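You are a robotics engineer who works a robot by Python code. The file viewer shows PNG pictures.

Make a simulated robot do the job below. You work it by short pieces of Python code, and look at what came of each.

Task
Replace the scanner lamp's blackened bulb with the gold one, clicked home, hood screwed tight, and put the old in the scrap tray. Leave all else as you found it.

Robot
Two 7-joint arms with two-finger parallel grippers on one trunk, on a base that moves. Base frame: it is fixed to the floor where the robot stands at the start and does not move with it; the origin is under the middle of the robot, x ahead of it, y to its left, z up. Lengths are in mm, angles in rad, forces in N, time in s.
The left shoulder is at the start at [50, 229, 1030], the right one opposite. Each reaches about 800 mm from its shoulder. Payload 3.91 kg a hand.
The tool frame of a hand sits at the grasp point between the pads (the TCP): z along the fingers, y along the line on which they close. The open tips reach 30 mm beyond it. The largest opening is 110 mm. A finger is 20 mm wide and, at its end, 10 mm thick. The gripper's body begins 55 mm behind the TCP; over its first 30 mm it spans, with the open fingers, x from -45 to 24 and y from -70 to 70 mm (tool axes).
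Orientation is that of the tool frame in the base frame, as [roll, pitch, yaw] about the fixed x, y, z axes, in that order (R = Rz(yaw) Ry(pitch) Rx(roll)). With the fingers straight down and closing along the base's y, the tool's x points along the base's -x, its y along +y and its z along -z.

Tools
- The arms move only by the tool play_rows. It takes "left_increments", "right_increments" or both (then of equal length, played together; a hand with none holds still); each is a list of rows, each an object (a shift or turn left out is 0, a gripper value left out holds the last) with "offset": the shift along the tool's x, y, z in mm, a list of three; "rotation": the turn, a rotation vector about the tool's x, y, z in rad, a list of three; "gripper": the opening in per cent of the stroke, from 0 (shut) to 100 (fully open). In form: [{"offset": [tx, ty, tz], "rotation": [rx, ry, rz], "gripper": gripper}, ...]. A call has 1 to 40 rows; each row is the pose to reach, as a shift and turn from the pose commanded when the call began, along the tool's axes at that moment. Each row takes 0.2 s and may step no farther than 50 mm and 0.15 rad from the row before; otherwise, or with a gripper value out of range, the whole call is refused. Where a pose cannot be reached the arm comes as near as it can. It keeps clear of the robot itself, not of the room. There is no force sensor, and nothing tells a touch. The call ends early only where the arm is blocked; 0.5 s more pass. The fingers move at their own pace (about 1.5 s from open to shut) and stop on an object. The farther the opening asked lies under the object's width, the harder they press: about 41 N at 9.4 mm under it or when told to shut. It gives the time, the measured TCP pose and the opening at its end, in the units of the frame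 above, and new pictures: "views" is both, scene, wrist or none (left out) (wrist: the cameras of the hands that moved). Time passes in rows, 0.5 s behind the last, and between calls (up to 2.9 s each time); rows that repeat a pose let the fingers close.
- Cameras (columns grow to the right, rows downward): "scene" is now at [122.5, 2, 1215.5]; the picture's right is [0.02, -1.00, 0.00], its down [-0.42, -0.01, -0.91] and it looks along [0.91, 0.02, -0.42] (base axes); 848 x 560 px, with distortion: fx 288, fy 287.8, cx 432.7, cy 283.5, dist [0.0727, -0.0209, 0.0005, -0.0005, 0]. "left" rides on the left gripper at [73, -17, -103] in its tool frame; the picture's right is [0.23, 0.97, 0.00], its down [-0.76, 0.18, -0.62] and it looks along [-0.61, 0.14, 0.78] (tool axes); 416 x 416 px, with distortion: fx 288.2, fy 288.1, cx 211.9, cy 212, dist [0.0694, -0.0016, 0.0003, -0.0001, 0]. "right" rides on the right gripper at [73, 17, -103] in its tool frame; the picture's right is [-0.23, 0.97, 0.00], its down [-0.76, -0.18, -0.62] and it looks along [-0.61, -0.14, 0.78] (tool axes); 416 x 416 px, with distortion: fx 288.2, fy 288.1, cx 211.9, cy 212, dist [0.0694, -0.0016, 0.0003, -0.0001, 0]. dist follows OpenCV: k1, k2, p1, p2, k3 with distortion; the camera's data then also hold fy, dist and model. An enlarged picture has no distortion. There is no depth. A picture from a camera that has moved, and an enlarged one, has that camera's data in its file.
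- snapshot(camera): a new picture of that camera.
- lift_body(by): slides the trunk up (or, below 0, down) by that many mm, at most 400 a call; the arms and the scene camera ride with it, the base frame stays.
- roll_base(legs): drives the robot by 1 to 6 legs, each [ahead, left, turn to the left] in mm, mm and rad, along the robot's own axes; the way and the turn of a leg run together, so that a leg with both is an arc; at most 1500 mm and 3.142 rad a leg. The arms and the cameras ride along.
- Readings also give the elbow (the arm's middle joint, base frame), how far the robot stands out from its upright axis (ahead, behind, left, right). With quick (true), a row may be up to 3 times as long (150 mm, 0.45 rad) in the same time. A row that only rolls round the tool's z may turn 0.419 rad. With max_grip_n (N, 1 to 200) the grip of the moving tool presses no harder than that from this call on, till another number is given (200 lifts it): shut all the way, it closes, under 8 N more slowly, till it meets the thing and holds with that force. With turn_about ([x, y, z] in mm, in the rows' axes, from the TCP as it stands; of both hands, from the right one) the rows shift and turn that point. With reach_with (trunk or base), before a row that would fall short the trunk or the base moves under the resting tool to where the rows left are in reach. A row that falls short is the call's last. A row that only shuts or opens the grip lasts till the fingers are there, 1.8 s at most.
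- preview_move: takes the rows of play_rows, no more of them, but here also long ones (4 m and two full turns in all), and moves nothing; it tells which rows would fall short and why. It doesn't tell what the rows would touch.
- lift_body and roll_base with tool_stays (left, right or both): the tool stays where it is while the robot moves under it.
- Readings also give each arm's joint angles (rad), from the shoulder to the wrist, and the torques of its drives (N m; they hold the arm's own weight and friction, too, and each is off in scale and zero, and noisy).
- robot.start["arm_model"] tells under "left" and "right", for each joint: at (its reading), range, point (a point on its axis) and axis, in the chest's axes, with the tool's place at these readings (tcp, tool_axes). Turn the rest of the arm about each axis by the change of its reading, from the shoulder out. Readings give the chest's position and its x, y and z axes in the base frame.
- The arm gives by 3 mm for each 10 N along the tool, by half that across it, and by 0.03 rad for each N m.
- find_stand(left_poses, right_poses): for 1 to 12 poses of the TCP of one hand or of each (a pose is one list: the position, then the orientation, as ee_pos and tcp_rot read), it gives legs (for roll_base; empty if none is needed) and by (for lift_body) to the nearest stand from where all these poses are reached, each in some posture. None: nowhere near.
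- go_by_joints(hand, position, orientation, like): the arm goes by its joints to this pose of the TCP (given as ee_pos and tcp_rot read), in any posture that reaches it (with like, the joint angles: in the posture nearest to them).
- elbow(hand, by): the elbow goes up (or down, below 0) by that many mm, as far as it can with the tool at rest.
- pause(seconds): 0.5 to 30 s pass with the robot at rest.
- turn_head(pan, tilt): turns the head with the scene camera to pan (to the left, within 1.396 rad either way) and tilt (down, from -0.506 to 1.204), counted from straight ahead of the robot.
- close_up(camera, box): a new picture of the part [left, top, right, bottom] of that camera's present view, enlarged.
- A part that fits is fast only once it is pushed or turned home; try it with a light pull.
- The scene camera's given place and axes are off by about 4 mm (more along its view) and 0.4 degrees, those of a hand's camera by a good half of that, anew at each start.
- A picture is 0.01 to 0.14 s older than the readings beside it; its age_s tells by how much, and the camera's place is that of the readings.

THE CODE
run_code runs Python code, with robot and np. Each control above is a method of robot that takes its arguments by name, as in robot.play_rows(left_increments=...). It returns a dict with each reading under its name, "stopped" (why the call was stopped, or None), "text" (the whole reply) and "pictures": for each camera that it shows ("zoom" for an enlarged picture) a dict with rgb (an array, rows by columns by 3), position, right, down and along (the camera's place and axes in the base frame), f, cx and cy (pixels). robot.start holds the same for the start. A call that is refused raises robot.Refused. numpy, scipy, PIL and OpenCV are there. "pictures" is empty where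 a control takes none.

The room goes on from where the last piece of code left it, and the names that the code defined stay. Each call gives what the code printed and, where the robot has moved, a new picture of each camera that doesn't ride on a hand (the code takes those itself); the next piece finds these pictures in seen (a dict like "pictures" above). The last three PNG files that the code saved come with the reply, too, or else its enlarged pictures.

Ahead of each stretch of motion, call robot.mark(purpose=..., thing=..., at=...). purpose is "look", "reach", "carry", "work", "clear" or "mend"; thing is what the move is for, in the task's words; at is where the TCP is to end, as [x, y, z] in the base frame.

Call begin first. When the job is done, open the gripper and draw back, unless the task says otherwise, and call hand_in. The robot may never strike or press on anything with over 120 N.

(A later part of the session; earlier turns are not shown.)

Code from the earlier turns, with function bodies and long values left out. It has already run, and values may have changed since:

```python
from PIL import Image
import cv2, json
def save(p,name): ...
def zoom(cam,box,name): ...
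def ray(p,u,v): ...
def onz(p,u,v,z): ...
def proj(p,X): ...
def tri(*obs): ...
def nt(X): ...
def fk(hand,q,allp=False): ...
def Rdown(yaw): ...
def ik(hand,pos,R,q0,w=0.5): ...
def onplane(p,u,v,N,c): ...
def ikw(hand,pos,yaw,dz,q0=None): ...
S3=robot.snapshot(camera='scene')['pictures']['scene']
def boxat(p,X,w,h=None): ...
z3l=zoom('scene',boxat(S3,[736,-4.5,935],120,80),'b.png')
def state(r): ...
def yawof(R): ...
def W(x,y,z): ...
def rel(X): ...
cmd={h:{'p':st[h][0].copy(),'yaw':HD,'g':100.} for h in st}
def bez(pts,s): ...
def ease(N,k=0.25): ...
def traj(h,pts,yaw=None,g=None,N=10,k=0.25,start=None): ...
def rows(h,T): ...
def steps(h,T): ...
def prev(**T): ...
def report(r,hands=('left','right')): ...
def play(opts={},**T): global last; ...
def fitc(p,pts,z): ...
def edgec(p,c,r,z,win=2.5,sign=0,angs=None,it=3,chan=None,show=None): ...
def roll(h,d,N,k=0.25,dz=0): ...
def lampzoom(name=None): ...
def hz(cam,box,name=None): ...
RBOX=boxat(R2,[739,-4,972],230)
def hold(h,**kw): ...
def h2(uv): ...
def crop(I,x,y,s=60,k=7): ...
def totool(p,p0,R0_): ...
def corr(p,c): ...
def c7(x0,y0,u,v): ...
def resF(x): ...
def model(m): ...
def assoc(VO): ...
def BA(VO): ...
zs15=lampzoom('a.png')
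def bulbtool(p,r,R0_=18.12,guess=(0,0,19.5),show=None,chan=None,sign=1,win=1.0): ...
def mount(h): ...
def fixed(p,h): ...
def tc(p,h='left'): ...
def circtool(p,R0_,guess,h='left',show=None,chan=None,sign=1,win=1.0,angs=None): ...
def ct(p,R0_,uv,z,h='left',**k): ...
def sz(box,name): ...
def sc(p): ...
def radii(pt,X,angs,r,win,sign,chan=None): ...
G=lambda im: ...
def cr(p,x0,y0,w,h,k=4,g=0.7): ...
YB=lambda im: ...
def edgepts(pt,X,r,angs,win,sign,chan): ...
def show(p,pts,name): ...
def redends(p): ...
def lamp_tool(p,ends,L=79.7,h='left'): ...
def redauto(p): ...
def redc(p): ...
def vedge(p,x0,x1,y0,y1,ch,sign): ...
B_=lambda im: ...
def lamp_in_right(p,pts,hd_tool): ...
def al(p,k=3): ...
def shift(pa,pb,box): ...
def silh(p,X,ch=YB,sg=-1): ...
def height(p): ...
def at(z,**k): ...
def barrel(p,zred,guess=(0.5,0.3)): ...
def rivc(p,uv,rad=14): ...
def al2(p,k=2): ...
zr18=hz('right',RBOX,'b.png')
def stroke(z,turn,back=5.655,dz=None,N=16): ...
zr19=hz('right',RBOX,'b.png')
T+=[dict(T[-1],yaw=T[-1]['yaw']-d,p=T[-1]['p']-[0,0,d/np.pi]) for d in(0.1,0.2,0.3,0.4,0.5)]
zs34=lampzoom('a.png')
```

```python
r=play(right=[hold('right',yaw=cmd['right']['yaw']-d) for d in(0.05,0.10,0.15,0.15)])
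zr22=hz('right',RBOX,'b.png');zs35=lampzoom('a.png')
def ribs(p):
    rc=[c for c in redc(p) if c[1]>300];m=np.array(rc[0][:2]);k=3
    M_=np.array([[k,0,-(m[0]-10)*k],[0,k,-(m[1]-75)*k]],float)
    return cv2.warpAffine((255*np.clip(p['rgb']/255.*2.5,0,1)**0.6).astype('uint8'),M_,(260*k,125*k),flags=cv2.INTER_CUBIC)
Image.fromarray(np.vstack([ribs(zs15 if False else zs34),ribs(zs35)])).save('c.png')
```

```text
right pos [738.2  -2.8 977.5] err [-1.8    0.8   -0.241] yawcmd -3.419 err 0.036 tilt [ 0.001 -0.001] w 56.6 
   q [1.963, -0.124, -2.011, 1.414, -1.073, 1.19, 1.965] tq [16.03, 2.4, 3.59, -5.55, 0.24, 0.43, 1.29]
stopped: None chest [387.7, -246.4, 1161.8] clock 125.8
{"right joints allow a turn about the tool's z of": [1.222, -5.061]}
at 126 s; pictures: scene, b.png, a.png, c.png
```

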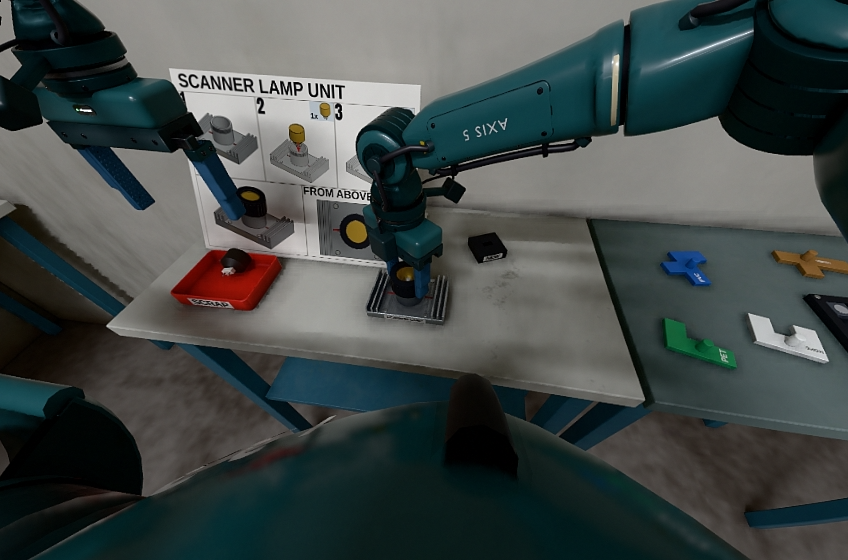

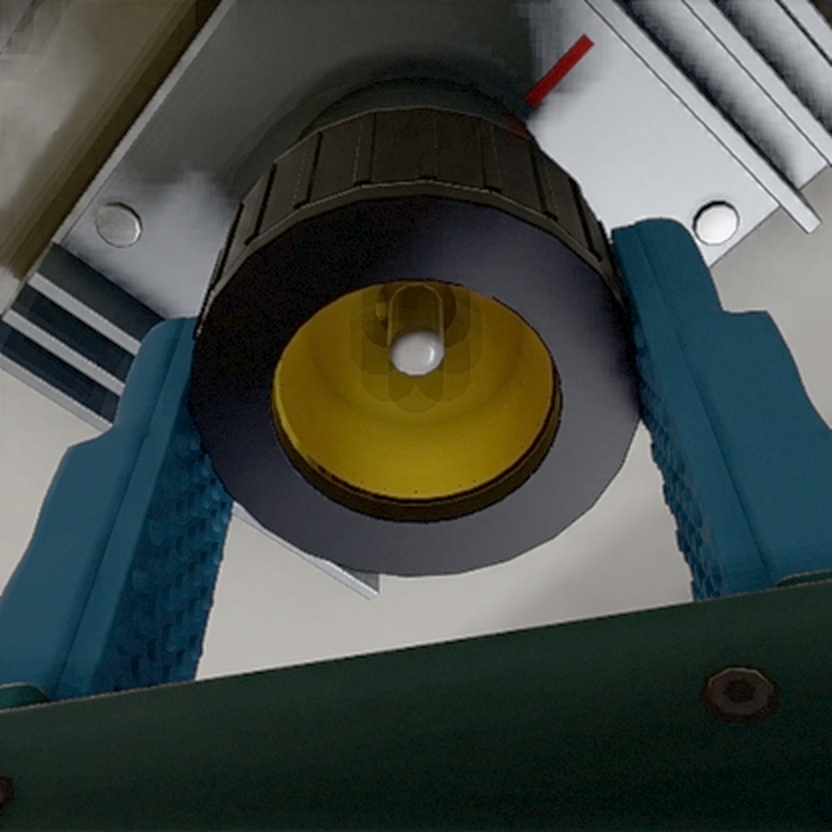

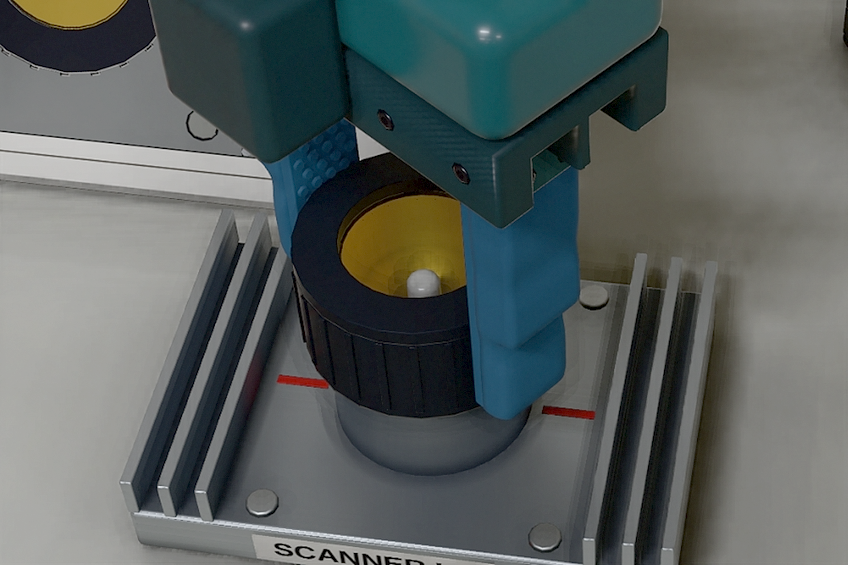

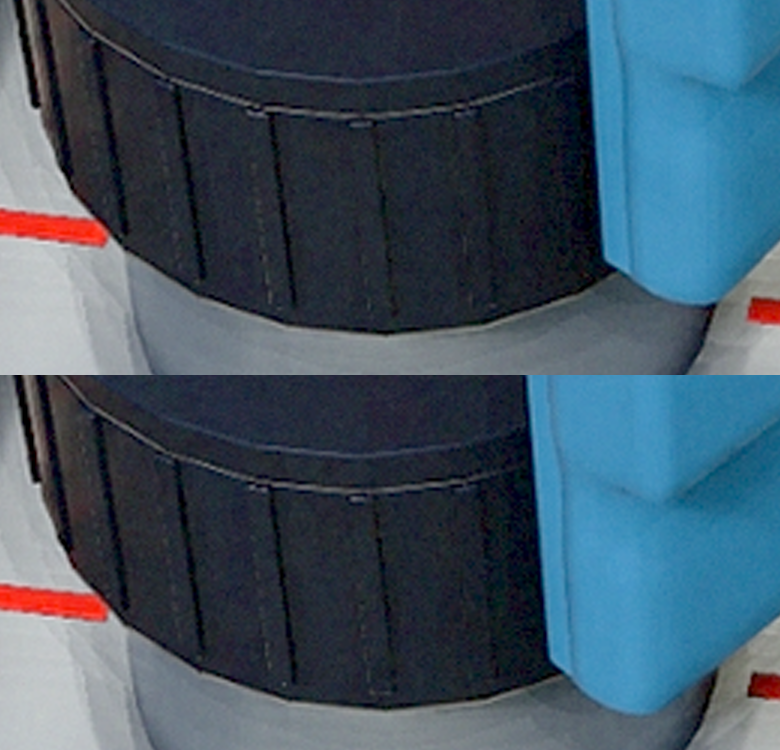

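```python
robot.mark(purpose='clear',thing='hood',at=[float(x) for x in W(385,-200,1110)])
p=cmd['right']['p'].copy()
b=hold('right',g=68)
T=[b]+traj('right',[[p[0],p[1],1085],W(405,0,1105),W(385,-200,1110)],yaw=b['yaw']+1.3,g=100,N=13,k=0.3,start=b)
T+=[T[-1]]
print(steps('right',T));print(np.array([rel(w['p']) for w in T[:5]]));prev(right=T)
r=play(right=T)
zend=sz(boxat(S3,[736,-4.5,935],120,80),'a.png')
def al3(p,k=2):
    rc=[c for c in redc(p) if c[1]>200];m=np.array(rc[0][:2])
    M_=np.array([[k,0,-(m[0]-40)*k],[0,k,-(m[1]-250)*k]],float)
    return cv2.warpAffine((255*np.clip(p['rgb']/255.*1.8,0,1)**0.6).astype('uint8'),M_,(350*k,360*k),flags=cv2.INTER_CUBIC)
I=np.hstack([al3(z3l),al3(zend)]);I[[32,570],::5]=(255,0,0);Image.fromarray(I).save('b.png')
sz([150,190,570,340],'c.png');
```

```text
(np.float64(35.83612623785657), np.float64(0.12735493594574265))
[[ 415.959   97.689  977.741]
 [ 415.926   97.393  987.706]
 [ 415.648   94.901 1006.682]
 [ 414.598   85.373 1033.253]
 [ 412.127   62.642 1060.543]]
{'right': (np.float64(35.83612623785657), np.float64(0.12735493594574265))}
every row is in reach
right pos [ 819.  -292.8 1109.1] err [-0.363 -0.619 -0.9  ] yawcmd -2.119 err -0.001 tilt [0.001 0.003] w 107.4 
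   q [2.155, 0.888, -1.799, 2.005, -1.145, 1.627, 0.438] tq [11.78, -3.34, 4.99, -4.34, -0.02, -0.11, 0.25]
stopped: None chest [387.7, -246.8, 1161.6] clock 129.4
{"right joints allow a turn about the tool's z of": [2.793, -3.491]}
at 129 s; pictures: scene, a.png, b.png, c.png
```

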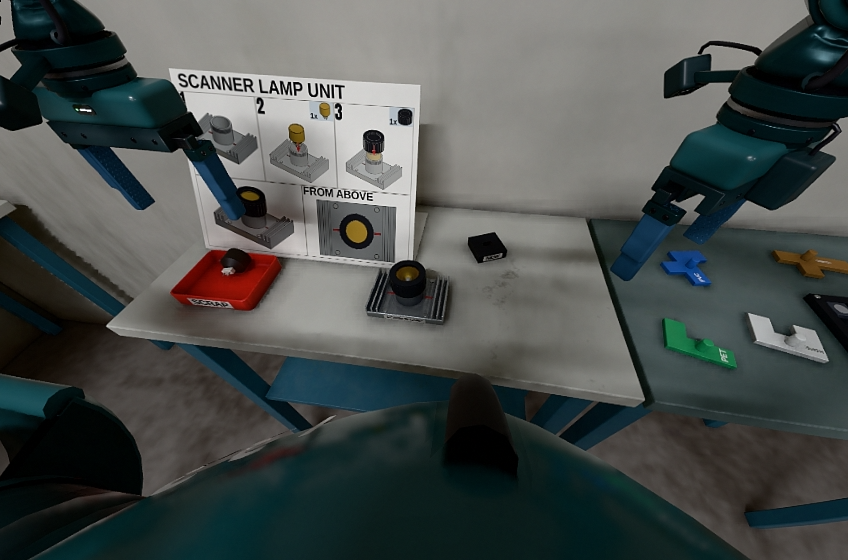

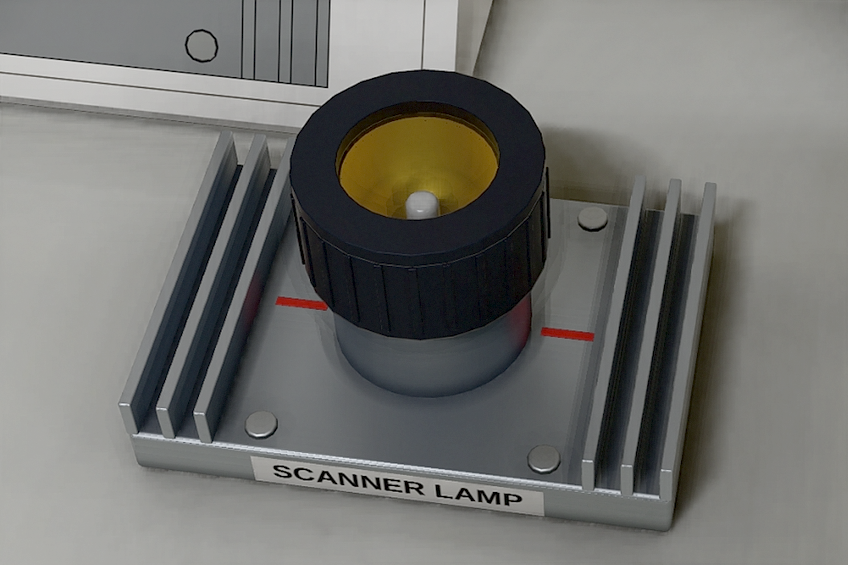

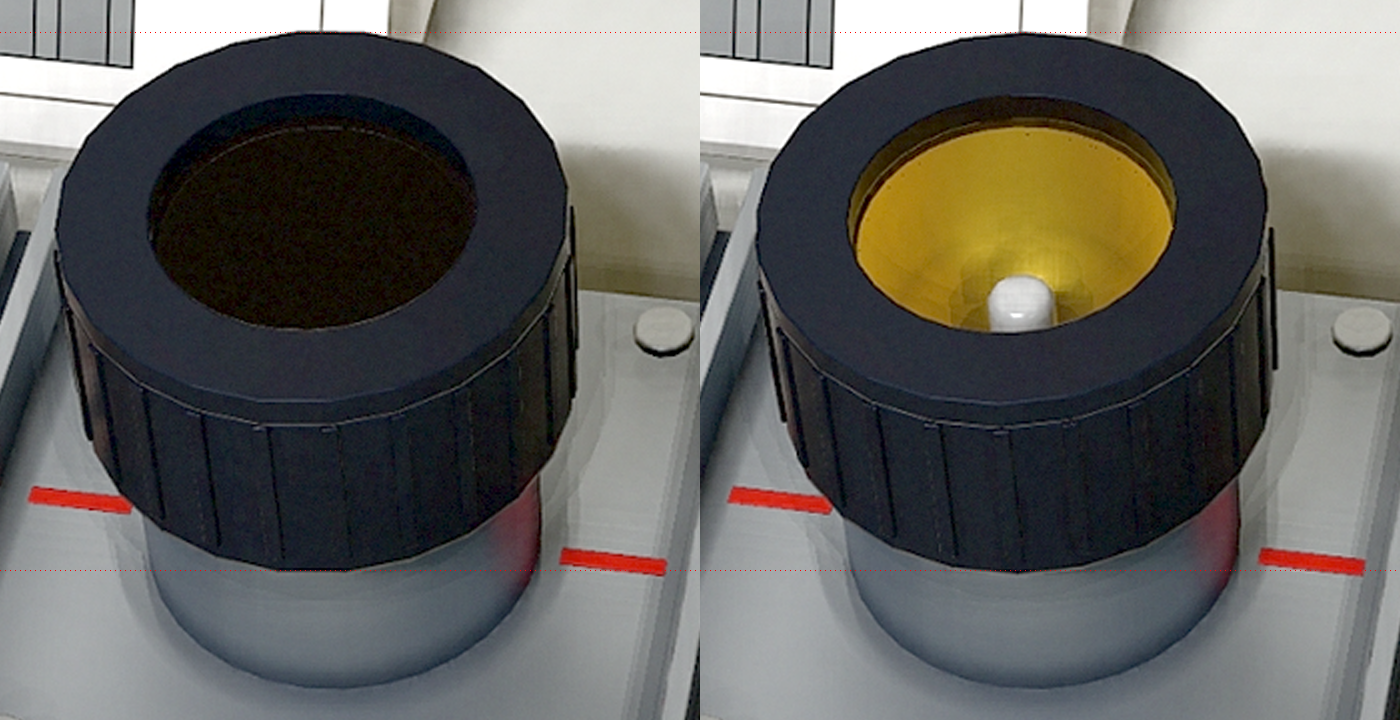

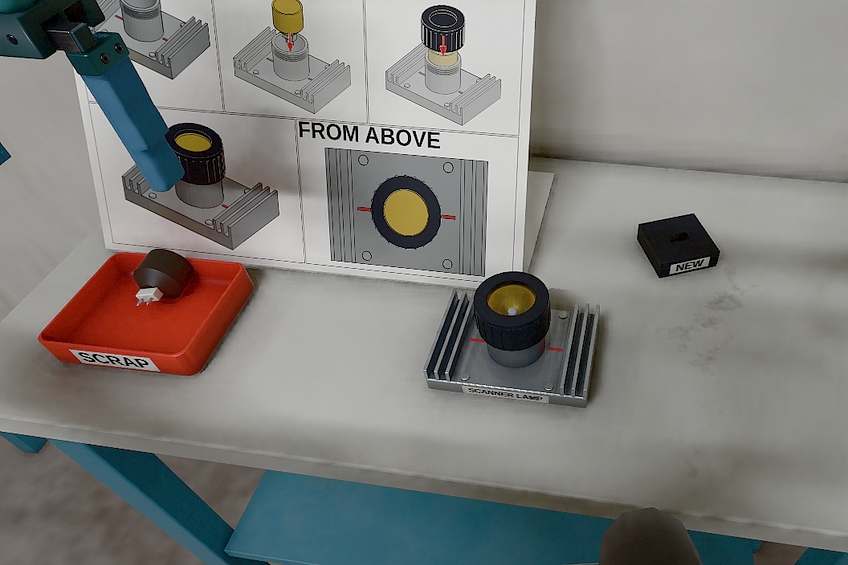

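Request:
hand_in()

```text
Handed in.
```

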